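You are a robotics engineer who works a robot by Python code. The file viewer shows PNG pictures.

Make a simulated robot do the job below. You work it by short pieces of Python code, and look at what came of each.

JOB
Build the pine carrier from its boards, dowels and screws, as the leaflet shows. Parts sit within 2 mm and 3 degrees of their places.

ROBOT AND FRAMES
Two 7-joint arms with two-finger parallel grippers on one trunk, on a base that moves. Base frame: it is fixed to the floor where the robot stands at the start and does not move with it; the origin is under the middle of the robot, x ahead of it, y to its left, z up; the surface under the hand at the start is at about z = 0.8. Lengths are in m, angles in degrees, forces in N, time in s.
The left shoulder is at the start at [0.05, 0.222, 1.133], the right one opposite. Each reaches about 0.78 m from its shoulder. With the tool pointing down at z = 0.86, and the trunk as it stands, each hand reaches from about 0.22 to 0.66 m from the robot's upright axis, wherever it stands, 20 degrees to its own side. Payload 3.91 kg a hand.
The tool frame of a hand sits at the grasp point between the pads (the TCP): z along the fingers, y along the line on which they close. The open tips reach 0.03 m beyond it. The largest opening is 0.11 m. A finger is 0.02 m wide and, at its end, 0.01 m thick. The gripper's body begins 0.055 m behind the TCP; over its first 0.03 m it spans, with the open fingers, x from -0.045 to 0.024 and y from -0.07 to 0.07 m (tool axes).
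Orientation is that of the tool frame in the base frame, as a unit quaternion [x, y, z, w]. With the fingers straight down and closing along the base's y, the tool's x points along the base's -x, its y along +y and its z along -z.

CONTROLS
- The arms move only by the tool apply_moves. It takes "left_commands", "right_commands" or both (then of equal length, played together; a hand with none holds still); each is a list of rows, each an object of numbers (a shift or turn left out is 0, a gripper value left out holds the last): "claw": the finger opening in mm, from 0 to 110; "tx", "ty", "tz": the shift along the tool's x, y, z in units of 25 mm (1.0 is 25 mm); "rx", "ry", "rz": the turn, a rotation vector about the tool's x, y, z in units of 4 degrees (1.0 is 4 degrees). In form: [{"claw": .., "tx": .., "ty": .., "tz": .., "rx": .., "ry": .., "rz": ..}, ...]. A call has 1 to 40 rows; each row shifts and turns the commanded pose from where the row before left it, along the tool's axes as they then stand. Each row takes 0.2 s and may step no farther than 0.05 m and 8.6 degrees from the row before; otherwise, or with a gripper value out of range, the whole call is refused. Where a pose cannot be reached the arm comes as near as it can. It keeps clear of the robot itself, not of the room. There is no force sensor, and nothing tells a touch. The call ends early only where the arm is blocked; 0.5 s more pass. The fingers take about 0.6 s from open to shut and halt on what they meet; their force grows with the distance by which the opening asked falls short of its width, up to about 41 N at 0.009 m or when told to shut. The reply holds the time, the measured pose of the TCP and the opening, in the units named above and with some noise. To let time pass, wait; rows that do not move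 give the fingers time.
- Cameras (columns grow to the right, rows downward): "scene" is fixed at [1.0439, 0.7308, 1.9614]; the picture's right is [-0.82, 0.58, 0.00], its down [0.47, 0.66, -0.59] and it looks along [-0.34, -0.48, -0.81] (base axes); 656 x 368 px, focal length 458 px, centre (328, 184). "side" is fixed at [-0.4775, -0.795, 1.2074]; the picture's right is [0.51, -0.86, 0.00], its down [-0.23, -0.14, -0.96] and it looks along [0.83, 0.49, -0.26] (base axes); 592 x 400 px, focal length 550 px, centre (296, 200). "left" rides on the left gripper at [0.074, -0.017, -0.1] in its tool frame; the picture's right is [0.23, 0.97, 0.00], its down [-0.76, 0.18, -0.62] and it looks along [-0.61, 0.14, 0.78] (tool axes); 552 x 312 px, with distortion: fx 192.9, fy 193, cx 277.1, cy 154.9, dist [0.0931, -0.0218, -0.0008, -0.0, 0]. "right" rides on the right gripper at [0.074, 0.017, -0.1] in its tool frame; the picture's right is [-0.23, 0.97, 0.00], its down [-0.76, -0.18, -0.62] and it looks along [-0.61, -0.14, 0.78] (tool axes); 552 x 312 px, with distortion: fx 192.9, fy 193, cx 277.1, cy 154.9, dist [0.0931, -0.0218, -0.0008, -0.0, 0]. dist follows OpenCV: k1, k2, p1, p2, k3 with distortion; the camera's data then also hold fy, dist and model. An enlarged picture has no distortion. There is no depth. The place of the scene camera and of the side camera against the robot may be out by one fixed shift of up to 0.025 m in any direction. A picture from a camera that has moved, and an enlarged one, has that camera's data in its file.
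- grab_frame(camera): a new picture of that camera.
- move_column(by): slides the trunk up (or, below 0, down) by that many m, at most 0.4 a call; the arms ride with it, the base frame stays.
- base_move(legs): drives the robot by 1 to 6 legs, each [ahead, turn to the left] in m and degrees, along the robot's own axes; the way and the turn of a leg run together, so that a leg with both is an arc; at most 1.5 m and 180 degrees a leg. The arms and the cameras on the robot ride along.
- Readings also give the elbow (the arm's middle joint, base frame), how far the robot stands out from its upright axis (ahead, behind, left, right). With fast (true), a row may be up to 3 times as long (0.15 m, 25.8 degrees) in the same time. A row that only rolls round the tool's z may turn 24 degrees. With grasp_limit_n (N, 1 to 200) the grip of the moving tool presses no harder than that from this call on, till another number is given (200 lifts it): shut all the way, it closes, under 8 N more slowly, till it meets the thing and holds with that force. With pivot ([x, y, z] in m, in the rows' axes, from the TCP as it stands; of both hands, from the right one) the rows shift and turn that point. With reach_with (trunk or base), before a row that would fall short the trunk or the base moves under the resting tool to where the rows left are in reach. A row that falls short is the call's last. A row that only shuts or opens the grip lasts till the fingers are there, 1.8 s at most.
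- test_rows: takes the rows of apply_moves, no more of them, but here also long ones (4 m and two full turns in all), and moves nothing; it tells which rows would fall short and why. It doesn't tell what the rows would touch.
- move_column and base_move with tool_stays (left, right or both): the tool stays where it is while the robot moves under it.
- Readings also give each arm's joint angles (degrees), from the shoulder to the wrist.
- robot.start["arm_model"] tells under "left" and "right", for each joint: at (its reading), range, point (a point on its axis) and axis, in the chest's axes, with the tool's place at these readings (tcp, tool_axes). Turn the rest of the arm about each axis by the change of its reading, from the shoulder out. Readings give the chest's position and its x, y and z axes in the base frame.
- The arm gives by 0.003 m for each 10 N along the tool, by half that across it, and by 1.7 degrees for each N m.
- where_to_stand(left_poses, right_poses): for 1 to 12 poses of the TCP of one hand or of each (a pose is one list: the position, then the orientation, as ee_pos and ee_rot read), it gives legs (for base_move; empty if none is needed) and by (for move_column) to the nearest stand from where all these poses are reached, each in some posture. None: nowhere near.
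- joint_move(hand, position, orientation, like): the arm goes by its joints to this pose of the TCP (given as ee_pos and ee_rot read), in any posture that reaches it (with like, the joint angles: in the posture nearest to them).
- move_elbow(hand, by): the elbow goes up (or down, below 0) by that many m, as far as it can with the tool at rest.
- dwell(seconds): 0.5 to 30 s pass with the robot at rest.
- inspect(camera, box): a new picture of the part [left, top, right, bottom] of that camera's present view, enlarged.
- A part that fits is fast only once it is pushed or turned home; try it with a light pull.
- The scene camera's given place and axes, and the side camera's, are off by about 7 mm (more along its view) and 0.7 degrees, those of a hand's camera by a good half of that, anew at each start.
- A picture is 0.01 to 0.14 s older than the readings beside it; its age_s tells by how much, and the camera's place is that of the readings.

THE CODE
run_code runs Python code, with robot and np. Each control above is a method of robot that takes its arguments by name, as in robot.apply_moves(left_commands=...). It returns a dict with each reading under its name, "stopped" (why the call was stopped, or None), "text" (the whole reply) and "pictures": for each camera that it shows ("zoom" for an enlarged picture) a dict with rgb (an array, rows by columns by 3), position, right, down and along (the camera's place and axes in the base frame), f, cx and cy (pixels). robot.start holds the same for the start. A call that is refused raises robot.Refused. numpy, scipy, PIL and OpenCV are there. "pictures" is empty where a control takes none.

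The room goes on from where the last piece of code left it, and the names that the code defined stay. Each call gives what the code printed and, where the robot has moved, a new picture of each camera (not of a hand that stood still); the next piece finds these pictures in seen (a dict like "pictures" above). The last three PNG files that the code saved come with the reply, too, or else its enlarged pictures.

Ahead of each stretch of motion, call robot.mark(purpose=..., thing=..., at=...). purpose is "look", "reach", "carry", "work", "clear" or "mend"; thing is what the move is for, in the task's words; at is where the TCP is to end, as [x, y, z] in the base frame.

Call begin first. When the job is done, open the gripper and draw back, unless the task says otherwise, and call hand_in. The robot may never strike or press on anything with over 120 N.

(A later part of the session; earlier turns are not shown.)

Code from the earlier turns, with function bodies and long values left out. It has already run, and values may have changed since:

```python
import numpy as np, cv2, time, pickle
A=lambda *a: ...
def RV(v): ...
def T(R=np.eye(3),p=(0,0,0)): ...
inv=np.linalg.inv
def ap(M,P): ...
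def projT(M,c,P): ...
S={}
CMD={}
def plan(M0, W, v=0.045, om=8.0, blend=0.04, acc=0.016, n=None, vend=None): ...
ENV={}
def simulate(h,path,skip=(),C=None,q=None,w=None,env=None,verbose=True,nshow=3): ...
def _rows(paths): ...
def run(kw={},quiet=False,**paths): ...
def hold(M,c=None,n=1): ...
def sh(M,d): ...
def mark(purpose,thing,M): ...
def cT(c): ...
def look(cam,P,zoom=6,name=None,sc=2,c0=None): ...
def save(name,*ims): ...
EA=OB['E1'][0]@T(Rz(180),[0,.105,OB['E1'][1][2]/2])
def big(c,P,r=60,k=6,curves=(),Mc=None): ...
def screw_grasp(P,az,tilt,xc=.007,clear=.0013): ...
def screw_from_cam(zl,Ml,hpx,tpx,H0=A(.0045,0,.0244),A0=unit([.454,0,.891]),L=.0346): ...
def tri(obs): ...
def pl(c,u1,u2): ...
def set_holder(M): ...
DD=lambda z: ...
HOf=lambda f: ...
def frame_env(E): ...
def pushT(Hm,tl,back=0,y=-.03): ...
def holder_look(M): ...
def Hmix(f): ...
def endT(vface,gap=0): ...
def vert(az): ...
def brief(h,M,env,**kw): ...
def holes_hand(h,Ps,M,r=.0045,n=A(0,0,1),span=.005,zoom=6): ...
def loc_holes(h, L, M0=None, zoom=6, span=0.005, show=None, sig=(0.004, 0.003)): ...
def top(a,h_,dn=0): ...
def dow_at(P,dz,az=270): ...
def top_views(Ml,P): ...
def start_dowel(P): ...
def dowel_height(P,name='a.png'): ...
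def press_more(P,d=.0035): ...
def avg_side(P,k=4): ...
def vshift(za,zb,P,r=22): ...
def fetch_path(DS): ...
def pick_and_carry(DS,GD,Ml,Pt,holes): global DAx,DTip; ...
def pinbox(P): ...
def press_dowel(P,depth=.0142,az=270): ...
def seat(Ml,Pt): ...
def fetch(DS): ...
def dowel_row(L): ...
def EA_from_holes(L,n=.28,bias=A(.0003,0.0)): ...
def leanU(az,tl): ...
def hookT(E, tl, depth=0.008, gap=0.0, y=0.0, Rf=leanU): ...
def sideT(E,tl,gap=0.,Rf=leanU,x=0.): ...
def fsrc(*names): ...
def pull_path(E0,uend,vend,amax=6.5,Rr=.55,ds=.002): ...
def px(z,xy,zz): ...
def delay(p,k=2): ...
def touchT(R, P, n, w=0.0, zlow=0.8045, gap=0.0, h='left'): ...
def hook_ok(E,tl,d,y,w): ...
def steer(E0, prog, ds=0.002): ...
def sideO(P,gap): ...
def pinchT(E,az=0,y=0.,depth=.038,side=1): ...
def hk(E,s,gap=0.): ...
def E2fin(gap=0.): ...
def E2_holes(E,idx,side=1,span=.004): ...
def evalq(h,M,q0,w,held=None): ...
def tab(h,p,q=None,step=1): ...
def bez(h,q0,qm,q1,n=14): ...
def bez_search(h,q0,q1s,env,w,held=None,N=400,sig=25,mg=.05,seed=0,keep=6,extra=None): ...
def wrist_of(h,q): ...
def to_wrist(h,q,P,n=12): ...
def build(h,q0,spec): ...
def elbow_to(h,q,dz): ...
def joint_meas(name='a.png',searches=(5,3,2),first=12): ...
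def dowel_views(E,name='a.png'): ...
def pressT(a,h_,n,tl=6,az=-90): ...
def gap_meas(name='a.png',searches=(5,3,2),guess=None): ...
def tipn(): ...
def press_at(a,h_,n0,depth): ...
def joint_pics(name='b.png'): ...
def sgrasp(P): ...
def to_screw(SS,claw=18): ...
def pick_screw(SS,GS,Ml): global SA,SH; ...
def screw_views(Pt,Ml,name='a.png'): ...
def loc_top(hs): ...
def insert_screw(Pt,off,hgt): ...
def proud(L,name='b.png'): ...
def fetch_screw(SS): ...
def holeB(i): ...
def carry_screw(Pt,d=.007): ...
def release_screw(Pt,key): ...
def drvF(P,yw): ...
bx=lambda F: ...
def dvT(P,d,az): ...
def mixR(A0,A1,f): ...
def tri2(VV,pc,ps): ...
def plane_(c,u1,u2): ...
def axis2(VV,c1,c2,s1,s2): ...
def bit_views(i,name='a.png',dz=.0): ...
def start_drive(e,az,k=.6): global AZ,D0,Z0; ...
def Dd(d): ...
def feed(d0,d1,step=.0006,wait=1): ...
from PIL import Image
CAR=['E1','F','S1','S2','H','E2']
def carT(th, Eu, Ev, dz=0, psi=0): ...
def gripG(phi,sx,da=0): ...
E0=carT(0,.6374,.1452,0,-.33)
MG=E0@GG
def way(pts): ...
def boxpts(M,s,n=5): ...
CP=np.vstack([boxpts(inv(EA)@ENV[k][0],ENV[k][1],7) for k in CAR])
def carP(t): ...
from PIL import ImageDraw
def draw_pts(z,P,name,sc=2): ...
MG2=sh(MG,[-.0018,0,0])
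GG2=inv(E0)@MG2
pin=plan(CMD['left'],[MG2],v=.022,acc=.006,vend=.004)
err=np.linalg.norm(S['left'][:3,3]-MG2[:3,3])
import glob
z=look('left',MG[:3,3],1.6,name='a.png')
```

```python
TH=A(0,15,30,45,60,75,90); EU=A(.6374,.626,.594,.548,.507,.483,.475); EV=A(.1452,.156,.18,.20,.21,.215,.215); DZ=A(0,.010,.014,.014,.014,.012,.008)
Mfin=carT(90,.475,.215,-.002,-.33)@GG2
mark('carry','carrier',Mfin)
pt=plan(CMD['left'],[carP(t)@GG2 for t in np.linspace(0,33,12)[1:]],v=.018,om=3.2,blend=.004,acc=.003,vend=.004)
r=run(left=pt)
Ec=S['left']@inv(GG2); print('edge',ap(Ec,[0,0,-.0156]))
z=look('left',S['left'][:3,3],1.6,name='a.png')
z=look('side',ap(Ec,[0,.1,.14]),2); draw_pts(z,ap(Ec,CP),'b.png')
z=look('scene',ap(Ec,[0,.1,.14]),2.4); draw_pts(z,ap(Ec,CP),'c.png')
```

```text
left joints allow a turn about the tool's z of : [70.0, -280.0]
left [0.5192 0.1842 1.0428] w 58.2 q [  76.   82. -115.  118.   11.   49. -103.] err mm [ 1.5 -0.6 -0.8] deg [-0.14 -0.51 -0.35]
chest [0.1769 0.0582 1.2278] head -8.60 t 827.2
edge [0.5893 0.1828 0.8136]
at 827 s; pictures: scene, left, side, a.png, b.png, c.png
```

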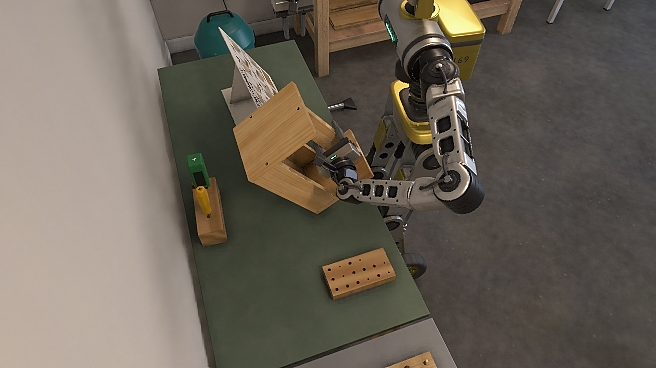

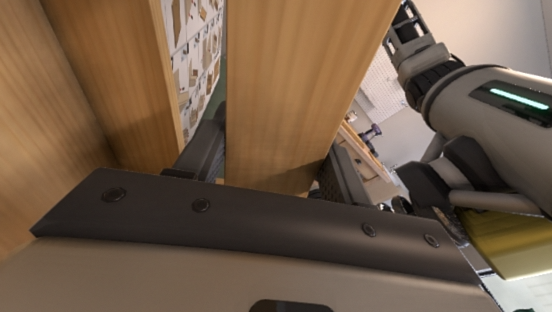

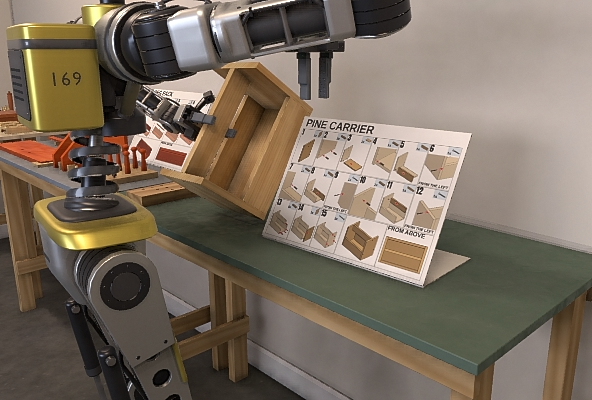

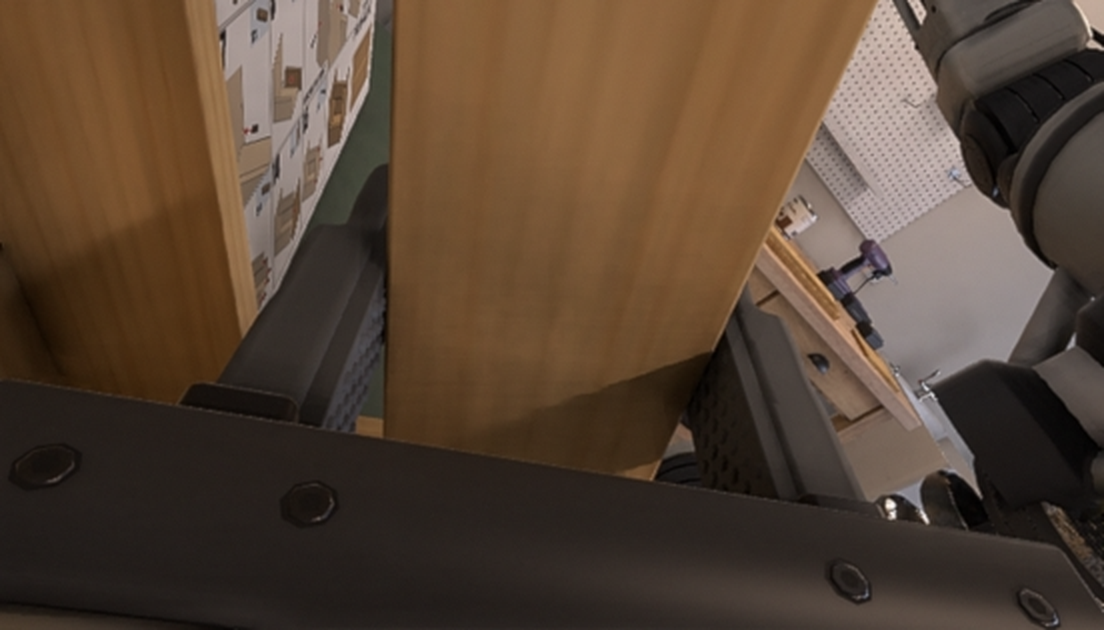

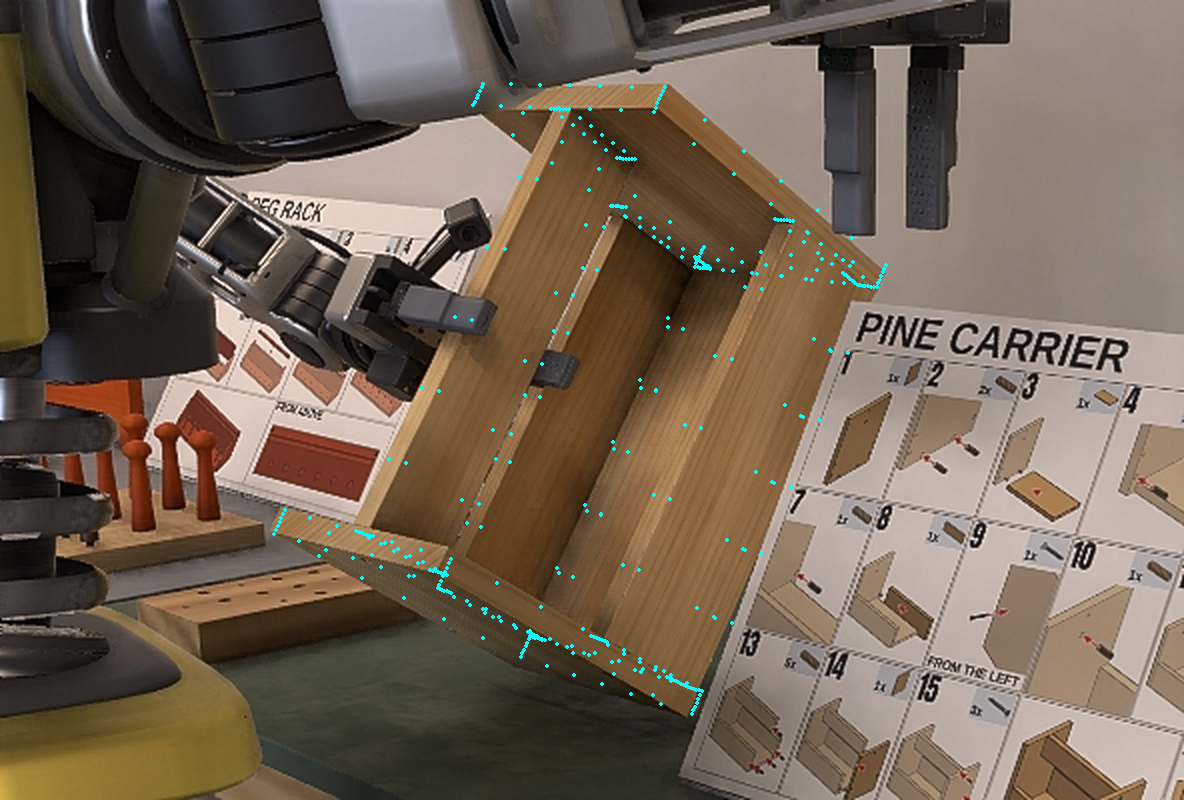

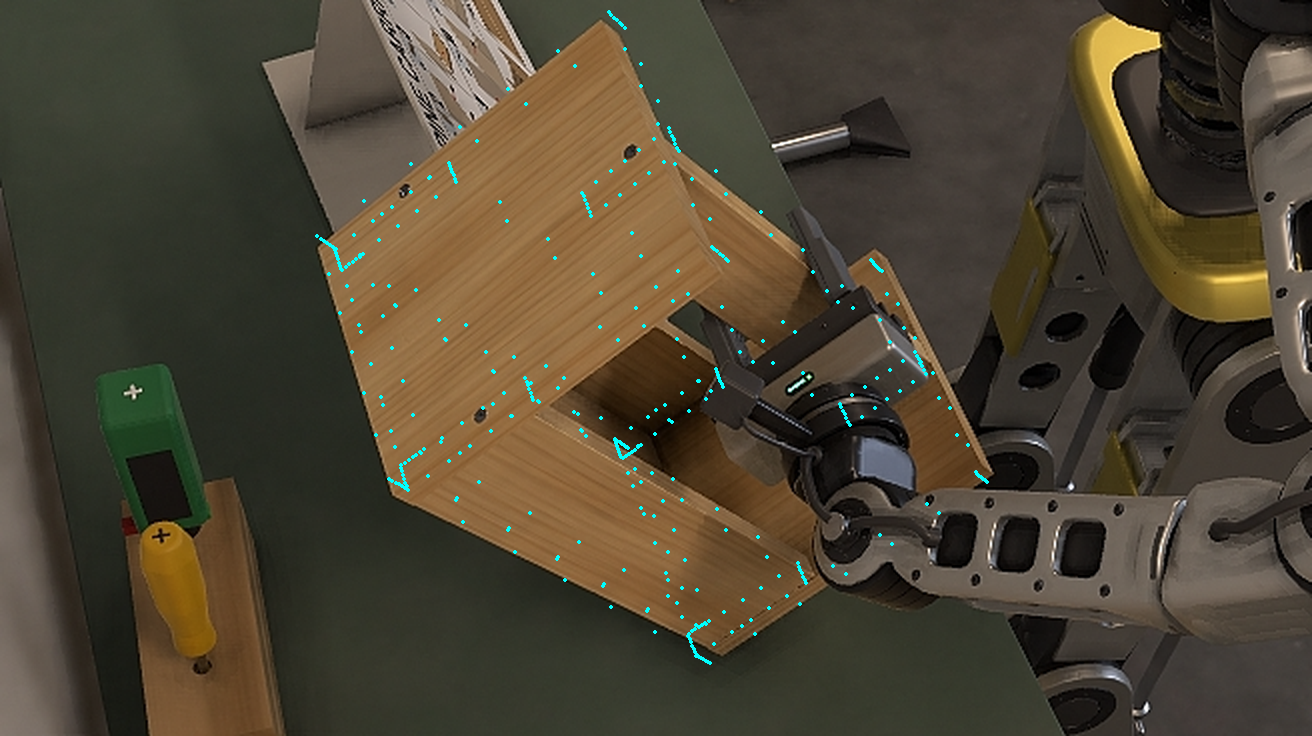

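```python
pt=plan(CMD['left'],[carP(t)@GG2 for t in np.linspace(33,90,20)[1:]],v=.018,om=3.4,blend=.004,acc=.004,vend=.002)
r=run(left=pt)
Ec=S['left']@inv(GG2); print('edge',ap(Ec,[0,0,-.0156]),ap(Ec,[0,0,.2956]))
z=look('side',ap(Ec,[0,.1,.14]),2.5); draw_pts(z,ap(Ec,CP),'b.png')
z=look('scene',ap(Ec,[0,.1,.14]),2.4); draw_pts(z,ap(Ec,CP),'c.png')
```

```text
left joints allow a turn about the tool's z of : [140.0, -230.0]
left [0.6319 0.2136 0.9901] w 57.7 q [  76.   62. -120.   83.   20.   67.  -47.] err mm [ 1.3 -0.5  0. ] deg [ 0.19 -0.22 -0.2 ]
chest [0.1768 0.0579 1.2344] head -8.60 t 832.9
edge [0.477  0.2157 0.8072] [0.7882 0.2128 0.8084]
at 833 s; pictures: scene, left, side, b.png, c.png
```

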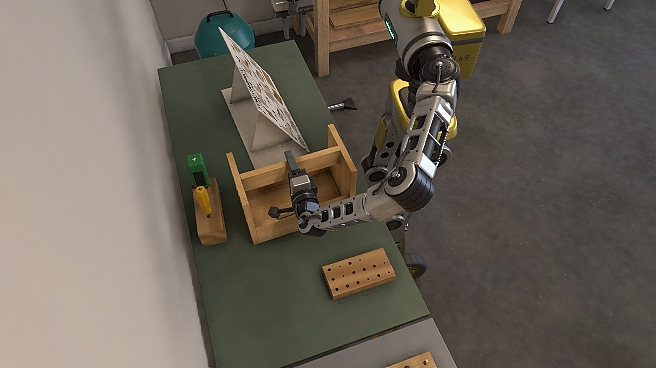

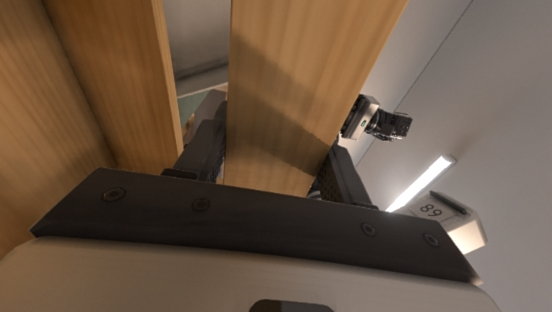

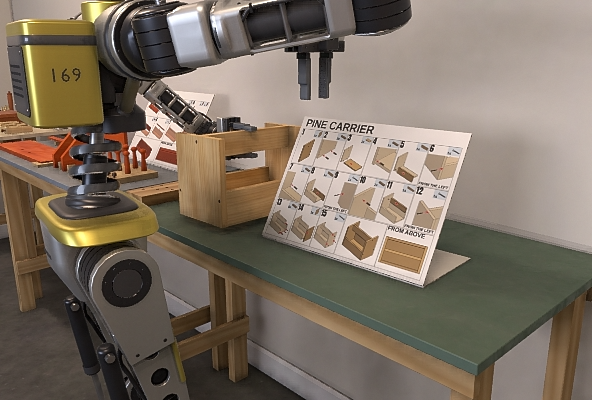

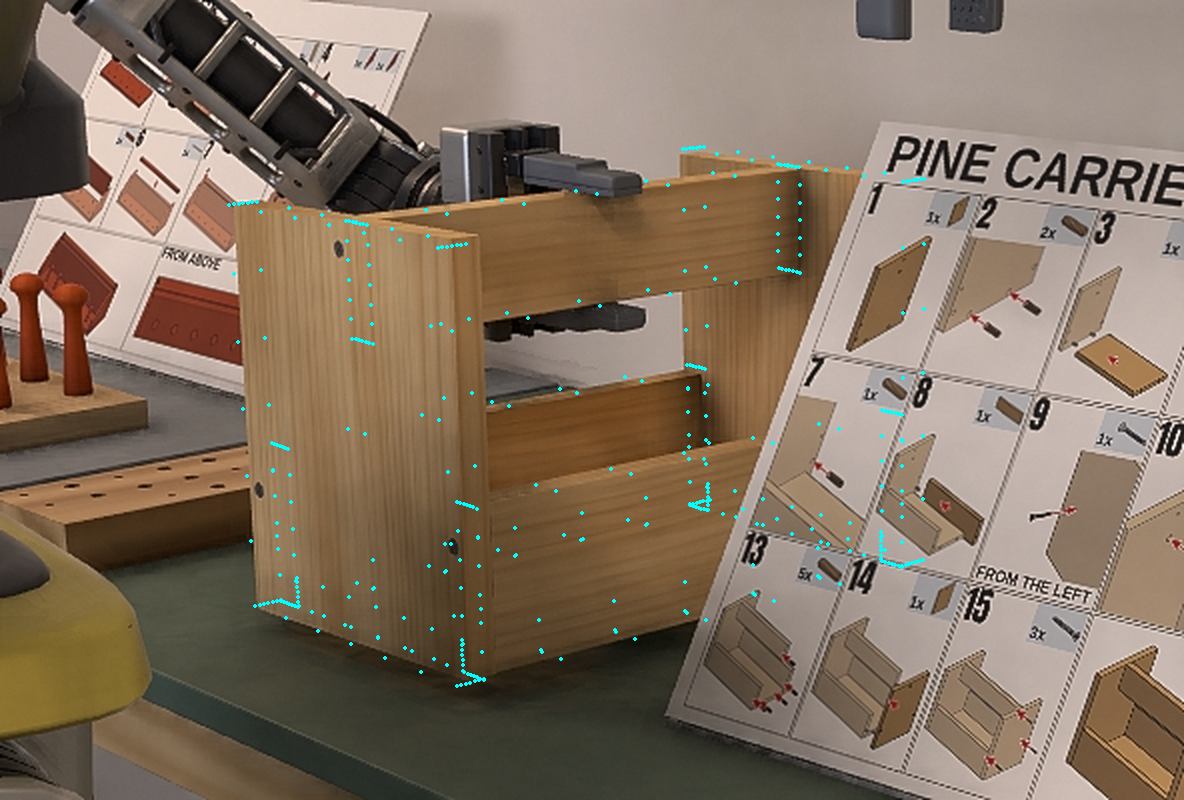

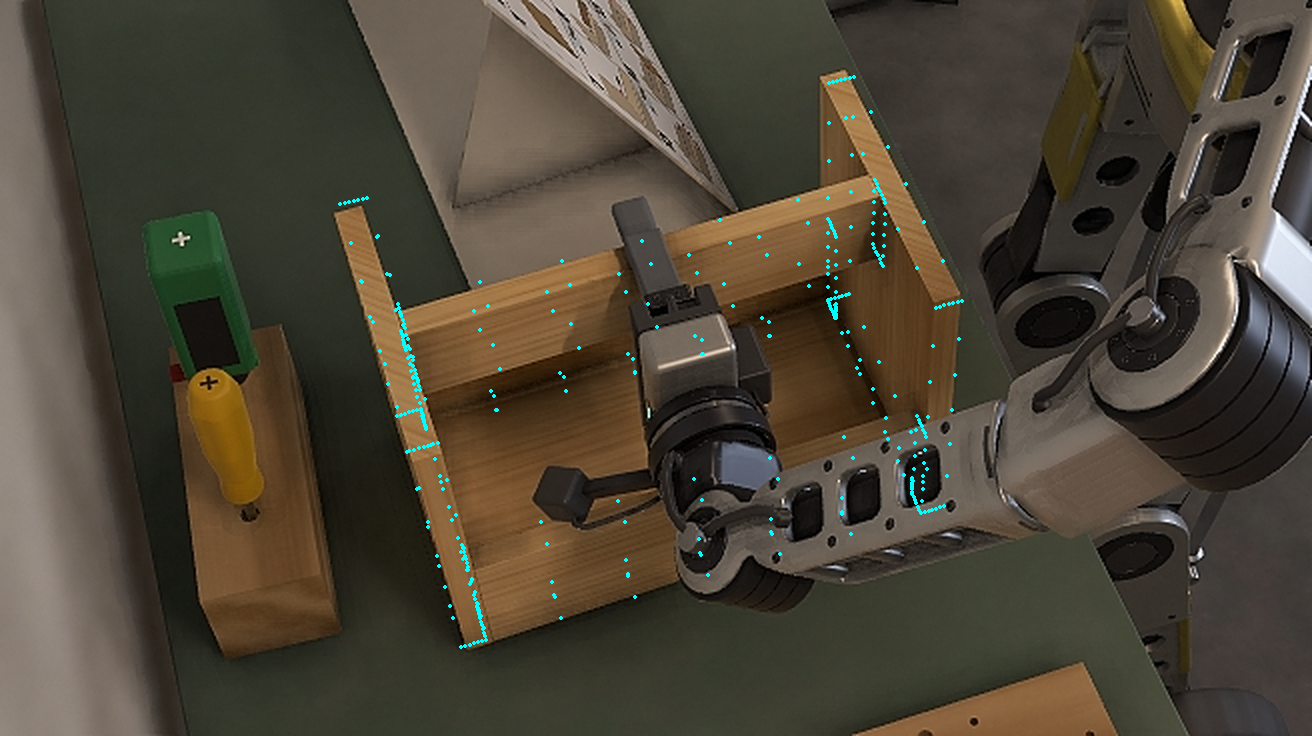

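```python
Mfin=carT(90,.475,.215,-.004,-.33)@GG2
r=run(left=plan(CMD['left'],[Mfin],v=.003,acc=.002,vend=.002)+hold(Mfin,None,1))
Efin=carT(90,.477,.215,0,-.33)
ENVold=dict(ENV); EAold=EA.copy()
for k in CAR: ENV[k]=(Efin@inv(EAold)@ENVold[k][0],ENVold[k][1])
for k in ('s0','s1','s2'): ENV.pop(k)
Mo=sh(Mfin,[0,0,.003]); M1=sh(Mo,-Mo[:3,2]*.15); M2=sh(M1,[-.03,.05,.07])
po=plan(Mfin,[sh(Mo,-Mo[:3,2]*.02),M1,M2],v=.03,acc=.006,blend=.03)
simulate('left',po,w=.085,nshow=6)
z=look('side',ap(Efin,[0,.1,.14]),2.5); draw_pts(z,ap(Efin,CP),'b.png')
```

```text
left joints allow a turn about the tool's z of : [140.0, -230.0]
left [0.6323 0.2119 0.9803] w 57.7 q [  75.   61. -119.   82.   20.   67.  -48.] err mm [ 1.7 -2.2  2.2] deg [ 0.64 -0.49 -0.03]
chest [0.1772 0.0577 1.2343] head -8.60 t 834.1
left 12 rows; ik err 0.0 mm; limit margin (17, 6, 11); q end [  82.   79. -121.   66.   11.   98.  -36.] clear [(12, 'tip', 'H', 0), (25, 'body', 'S2', 0), (37, 'finger', 'S2', 4), (45, 'cam', 'E2', 0), (57, 'tip', 'S2', 6), (65, 'tip', 'S1', 0)]
at 834 s; pictures: scene, left, side, b.png
```

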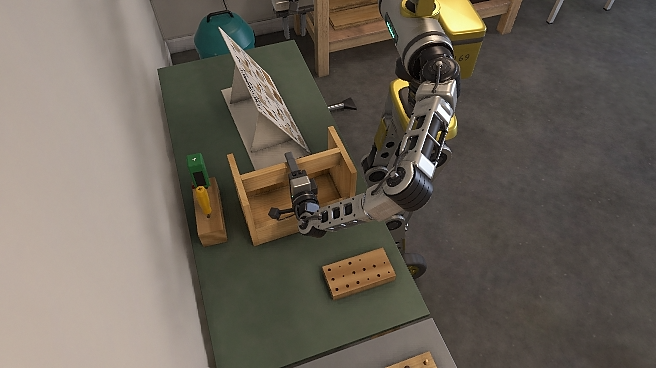

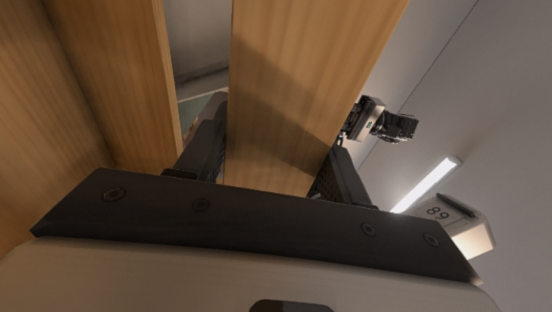

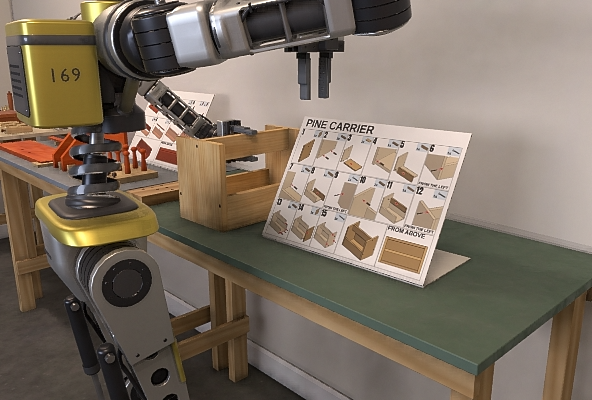

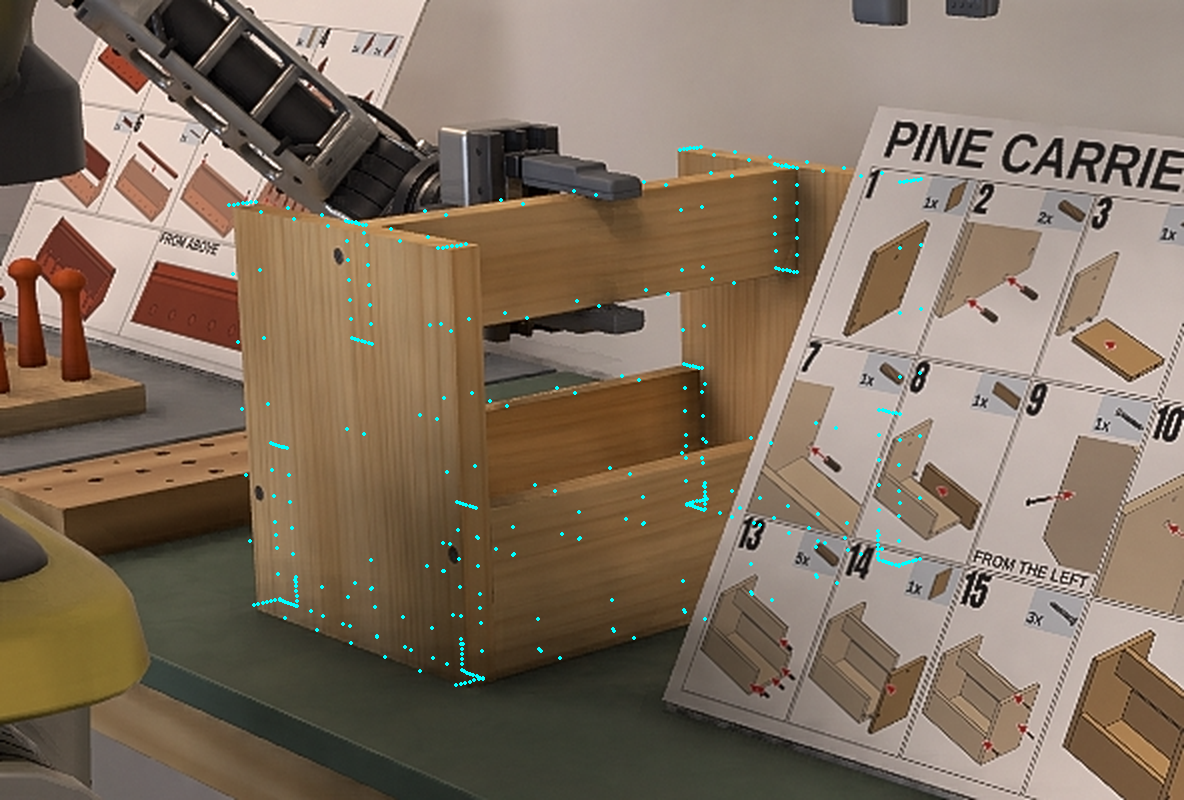

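```python
M1=sh(Mo,-Mo[:3,2]*.135); M2=T(RV(A(0,0,np.radians(18)))@M1[:3,:3],M1[:3,3]+A(-.11,.06,.05))
po=plan(Mfin,[sh(Mo,-Mo[:3,2]*.02),M1,M2],v=.03,acc=.006,blend=.03)
Qs,L=simulate('left',po,w=.085,nshow=6)
R,n=_rows({'left':po}); t_=robot.test_rows(**R)['text']; print(t_[:200])
assert L[0][0]>.008 and 'every row' in t_
mark('clear','carrier',M2)
r=run(left=hold(Mfin,85,1))
assert S['leftw']>.08
r=run(left=po)
z=look('side',ap(Efin,[0,.1,.14]),2.5,name='b.png')
z=look('scene',ap(Efin,[0,.1,.14]),3,name='c.png')
```

```text
left 13 rows; ik err 0.0 mm; limit margin (25, 3, 9); q end [  76.  102. -121.   93.   13.   78.  -46.] clear [(12, 'tip', 'H', 0), (25, 'body', 'S2', 0), (37, 'finger', 'S2', 4), (45, 'cam', 'E2', 0), (55, 'tip', 'S2', 6), (65, 'tip', 'S1', 0)]
every row is in reach
left joints allow a turn about the tool's z of : [140.0, -230.0]
left [0.6325 0.2148 0.9766] w 84.7 q [  74.   61. -119.   81.   21.   68.  -49.] err mm [ 1.9  0.7 -1.5] deg [ 0.27 -0.21 -0.03]
chest [0.1772 0.0579 1.2341] head -8.60 t 835.4
left joints allow a turn about the tool's z of : [180.0, -220.0]
left [0.523  0.4096 1.0294] w 84.7 q [  75.  102. -120.   94.   12.   78.  -46.] err mm [ 1.6  0.5 -1.7] deg [0.49 0.06 0.  ]
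chest [0.1763 0.0574 1.2305] head -8.60 t 838.3
at 838 s; pictures: scene, left, side, b.png, c.png
```

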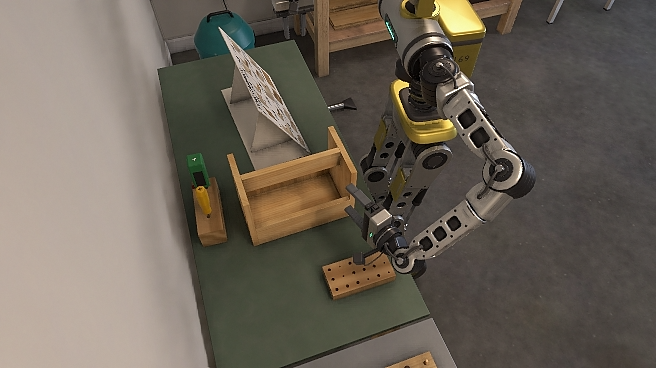

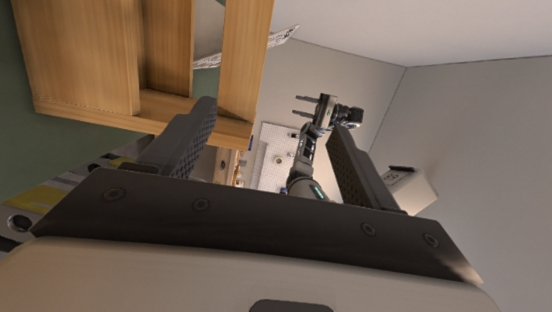

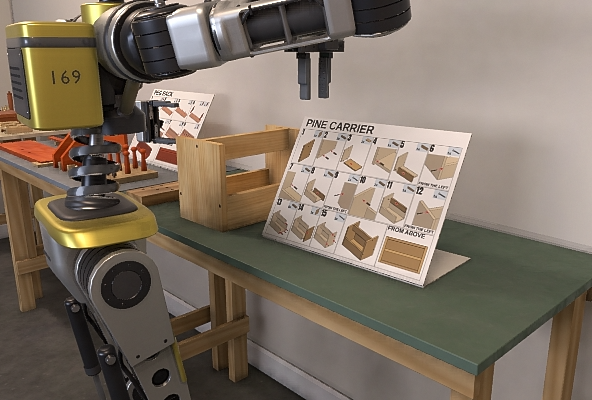

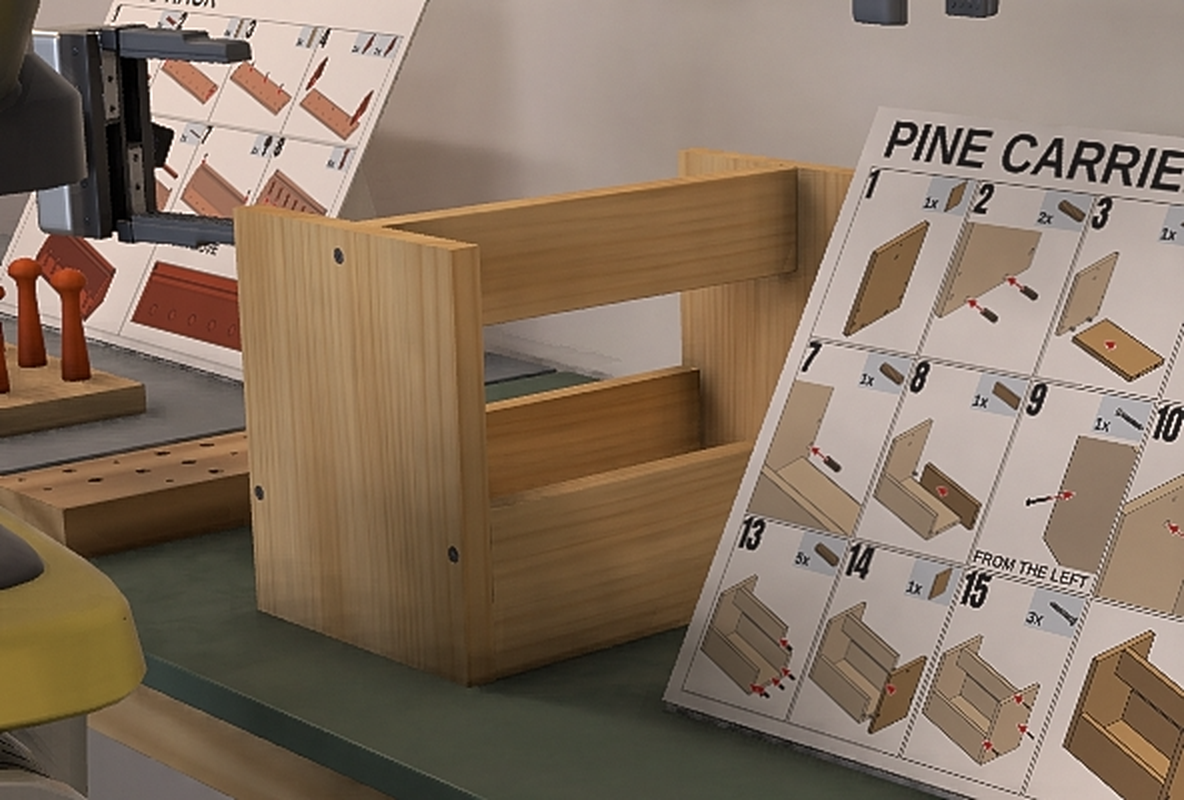

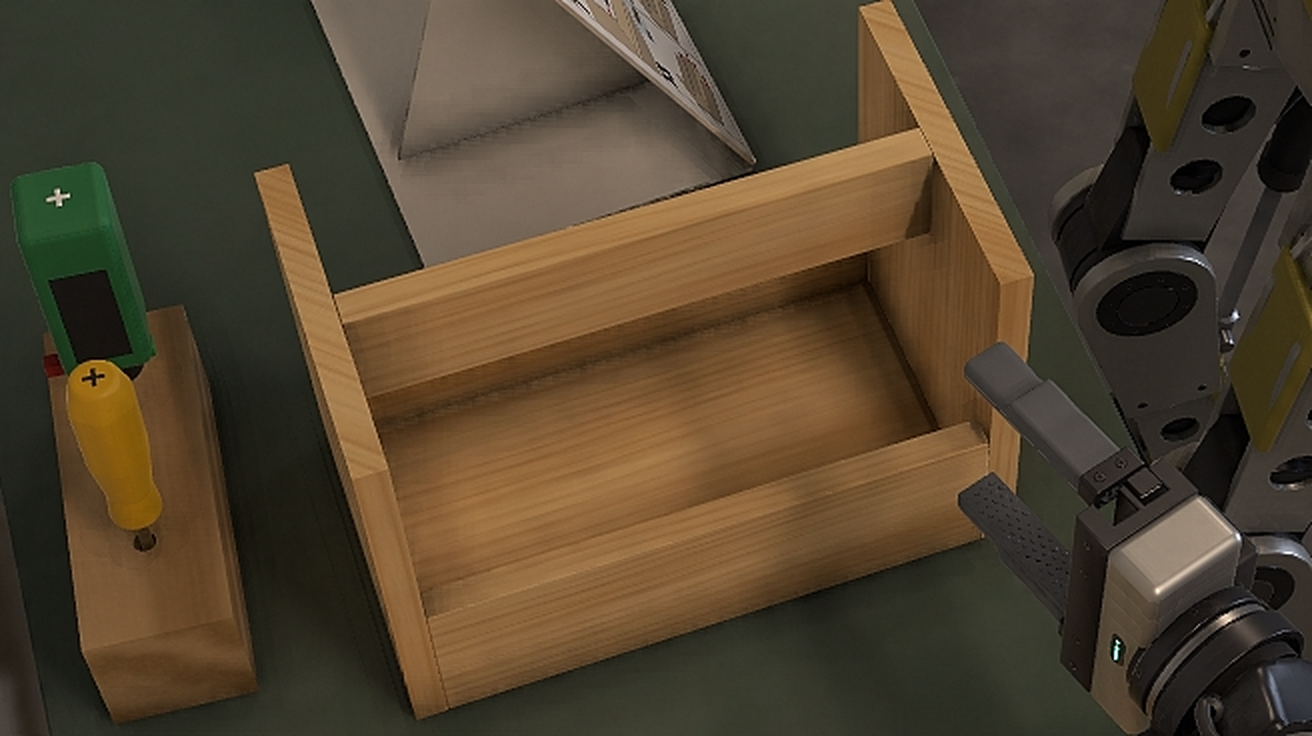

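```python
def cu(cam,P,w=130,sc=3):
    Pw=ap(Efin,P); c=look(cam,Pw,6); return big(c,Pw,w,sc,[])[0]
r1=[cu('scene',[0,.2,.28],170,3),cu('scene',[0,.19,0],170,3),cu('scene',[.09,.045,.28],170,3)]
r2=[cu('scene',[.09,.045,0],170,3),cu('scene',[0,.016,0],170,3),cu('side',[-.09,.045,0],170,3)]
save('a.png',np.hstack(r1),np.hstack(r2))
r1=[cu('side',[0,.196,-.0156],60,8),cu('side',[-.082,.064,-.0156],60,8),cu('side',[.082,.064,-.0156],60,8)]
r2=[cu('side',[0,.19,.28],160,3),cu('side',[.082,.07,.28],160,3),cu('side',[-.09,.02,.1],160,3)]
save('b.png',np.hstack(r1),np.hstack(r2))
s0=robot.start['pictures']['scene']['rgb']; s1=robot.grab_frame(camera='scene')['pictures']['scene']['rgb']
d0=robot.start['pictures']['side']['rgb']; d1=robot.grab_frame(camera='side')['pictures']['side']['rgb']
pad=lambda a: np.pad(a,((0,0),(0,656-a.shape[1]),(0,0)))
Image.fromarray(np.vstack([np.hstack([s0,s1]),np.hstack([pad(d0),pad(d1)])])).save('c.png')
```

```text
at 838 s; pictures: c.png
```

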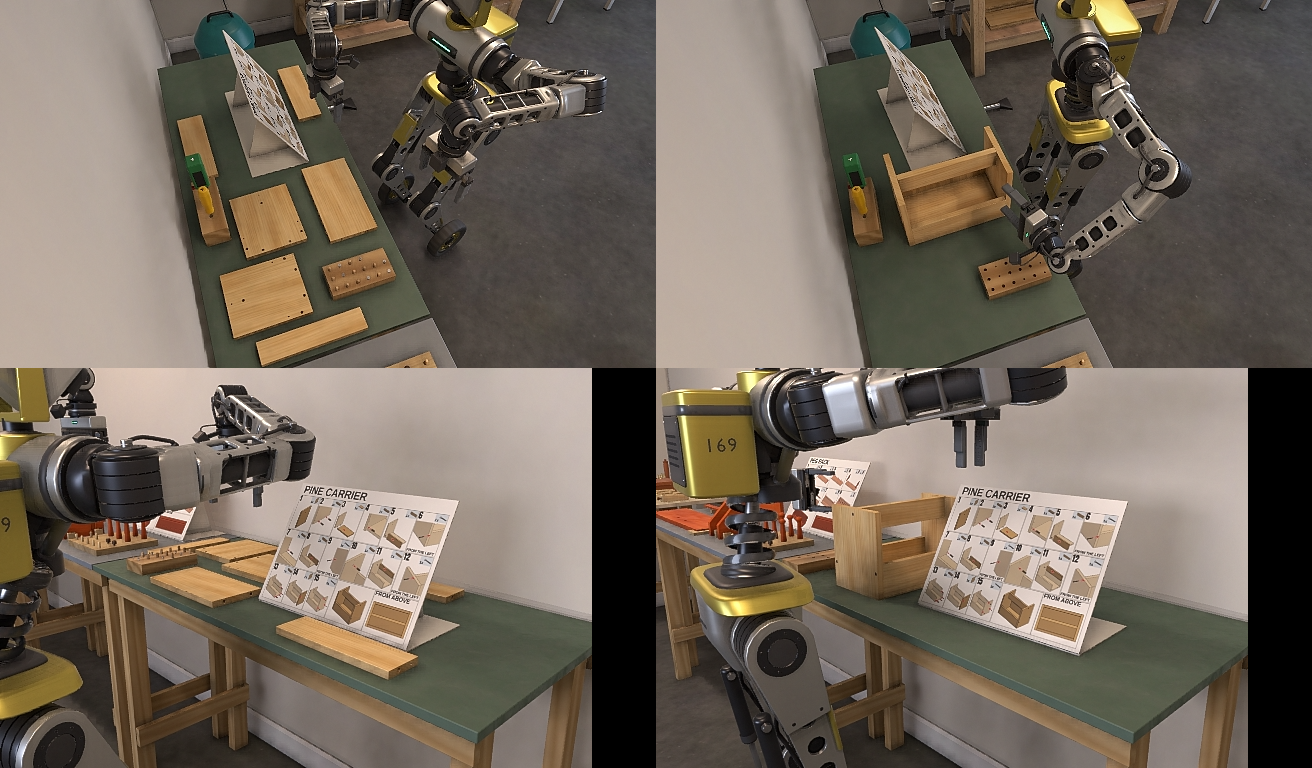

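View /workdir/a.png

```text
The path /workdir/a.png does not exist. Please provide a valid path.
```

View /workdir/b.png

```text
The path /workdir/b.png does not exist. Please provide a valid path.
```

```python
import os; print(os.getcwd(),[ (f,os.path.getsize(f)) for f in glob.glob('*.png')][:10])
r1=[cu('scene',[0,.2,.28],170,3),cu('scene',[0,.19,0],170,3),cu('scene',[.09,.045,.28],170,3)]
r2=[cu('scene',[.09,.045,0],170,3),cu('scene',[0,.016,0],170,3),cu('side',[-.09,.045,0],170,3)]
im=np.vstack([np.hstack(r1),np.hstack(r2)]); print(im.shape)
Image.fromarray(im).resize((1530,1020),Image.LANCZOS).save('j1.png')
```

```text
/workdir/runs/start0 [('a.png', 3854608), ('c.png', 1381436), ('b.png', 2953096)]
(2040, 3060, 3)
at 838 s; pictures: j1.png
```

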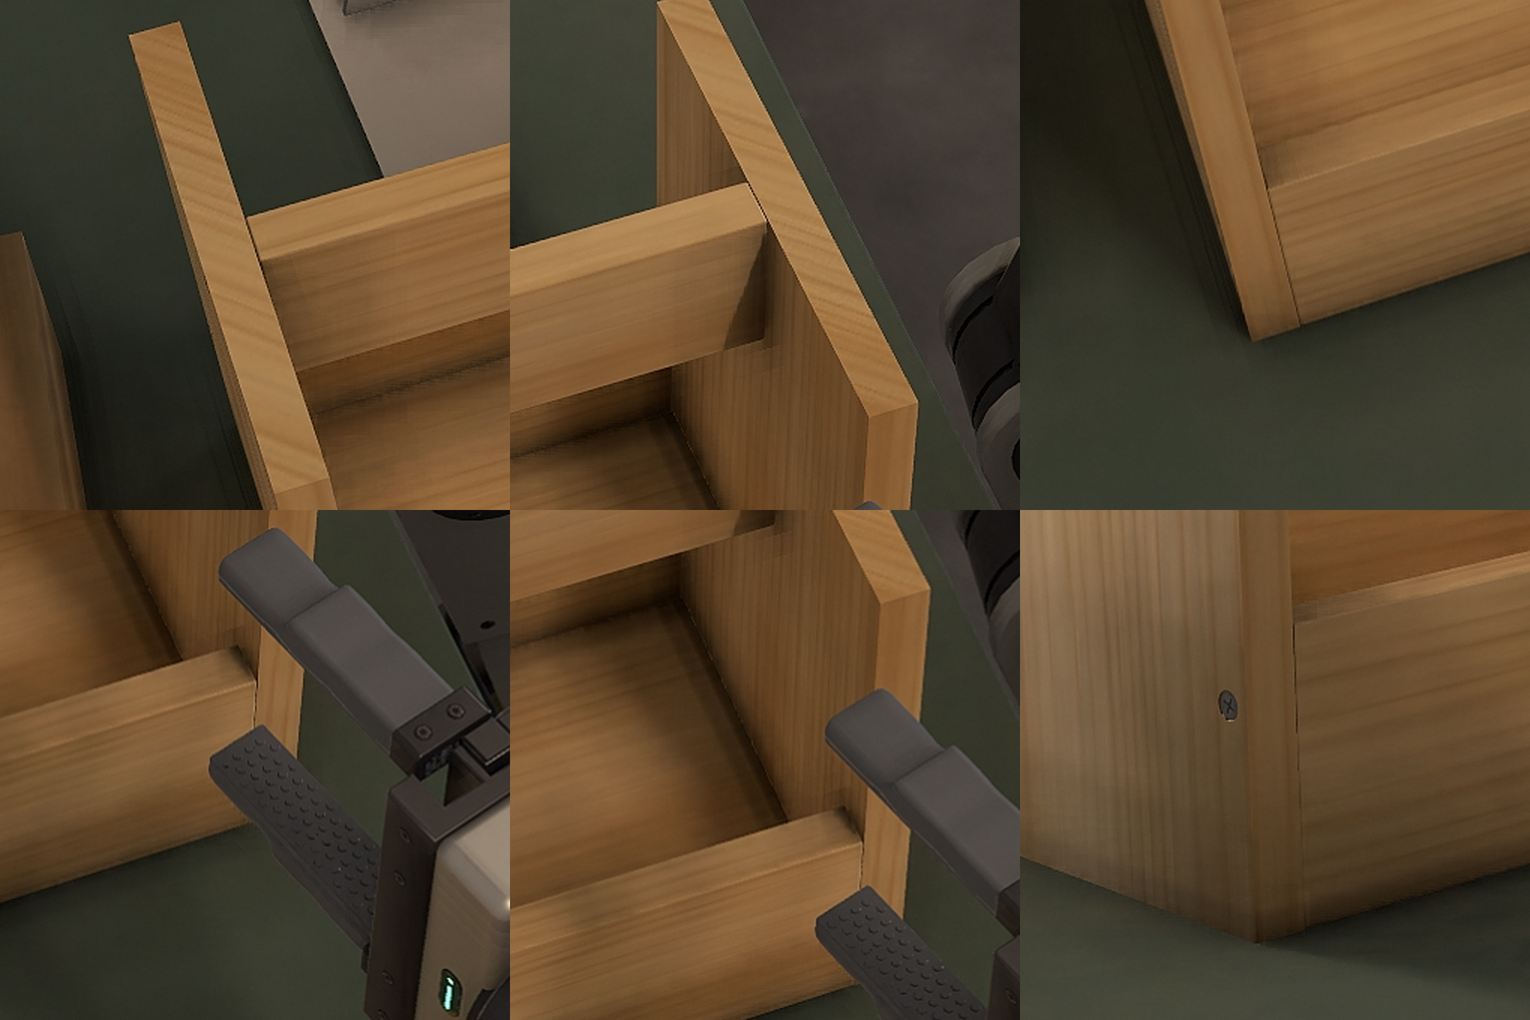

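```python
r1=[cu('side',[0,.196,-.0156],60,8),cu('side',[-.082,.064,-.0156],60,8),cu('side',[.082,.064,-.0156],60,8)]
r2=[cu('side',[0,.19,.28],160,3),cu('side',[.082,.07,.28],160,3),cu('side',[-.09,.02,.1],160,3)]
im=np.vstack([np.hstack(r1),np.hstack(r2)]); print(im.shape)
Image.fromarray(im).resize((1440,960),Image.LANCZOS).save('j2.png')
```

```text
(1920, 2880, 3)
at 838 s; pictures: j2.png
```

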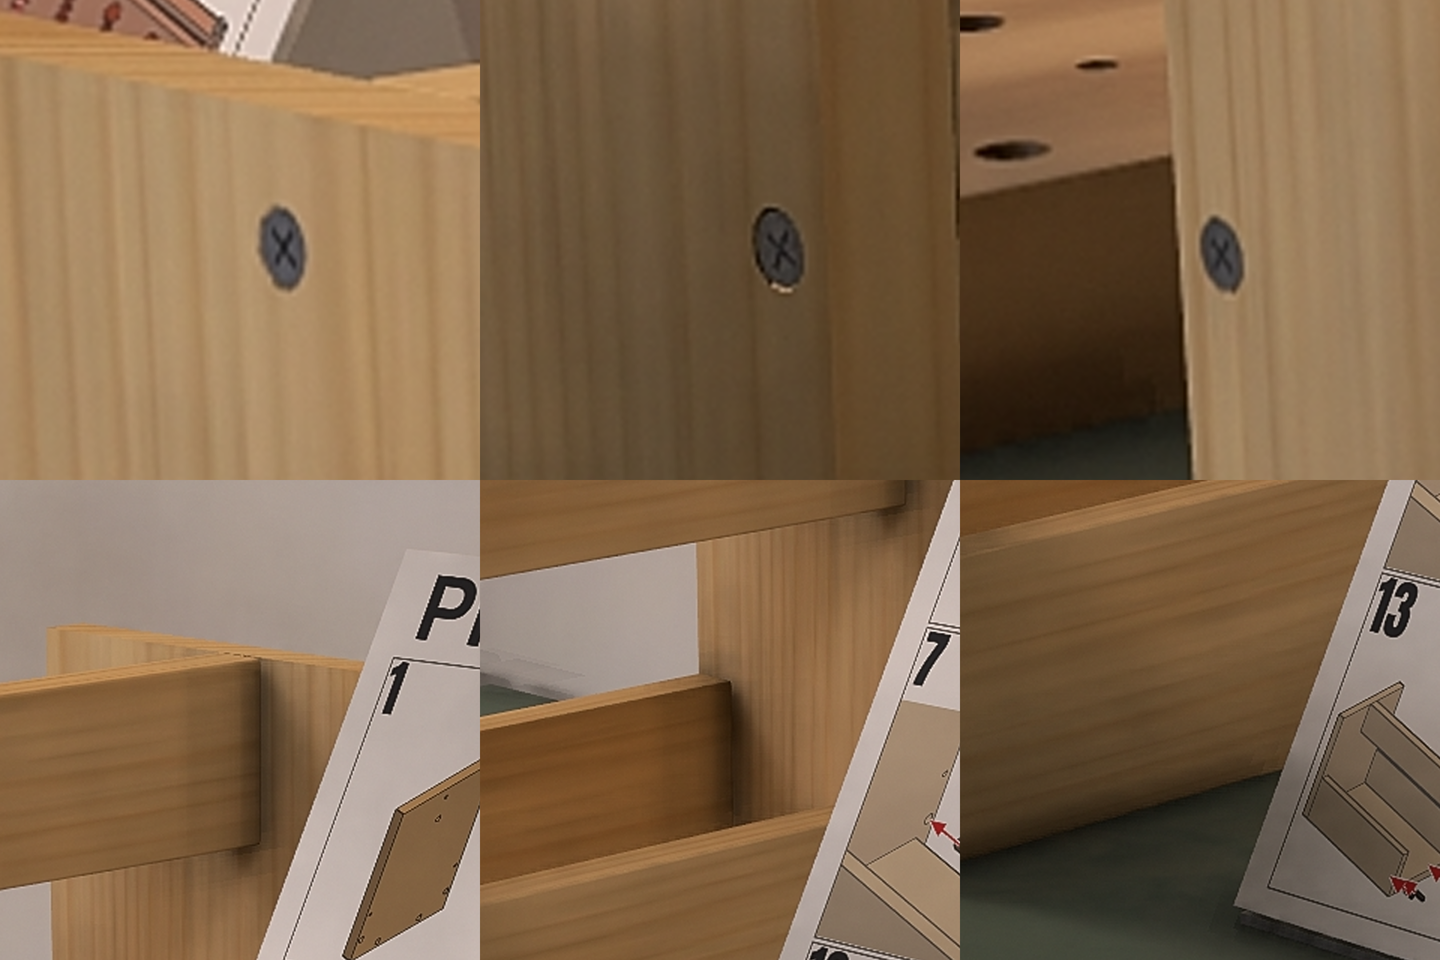

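Request:
hand_in()

```text
Handed in.
```

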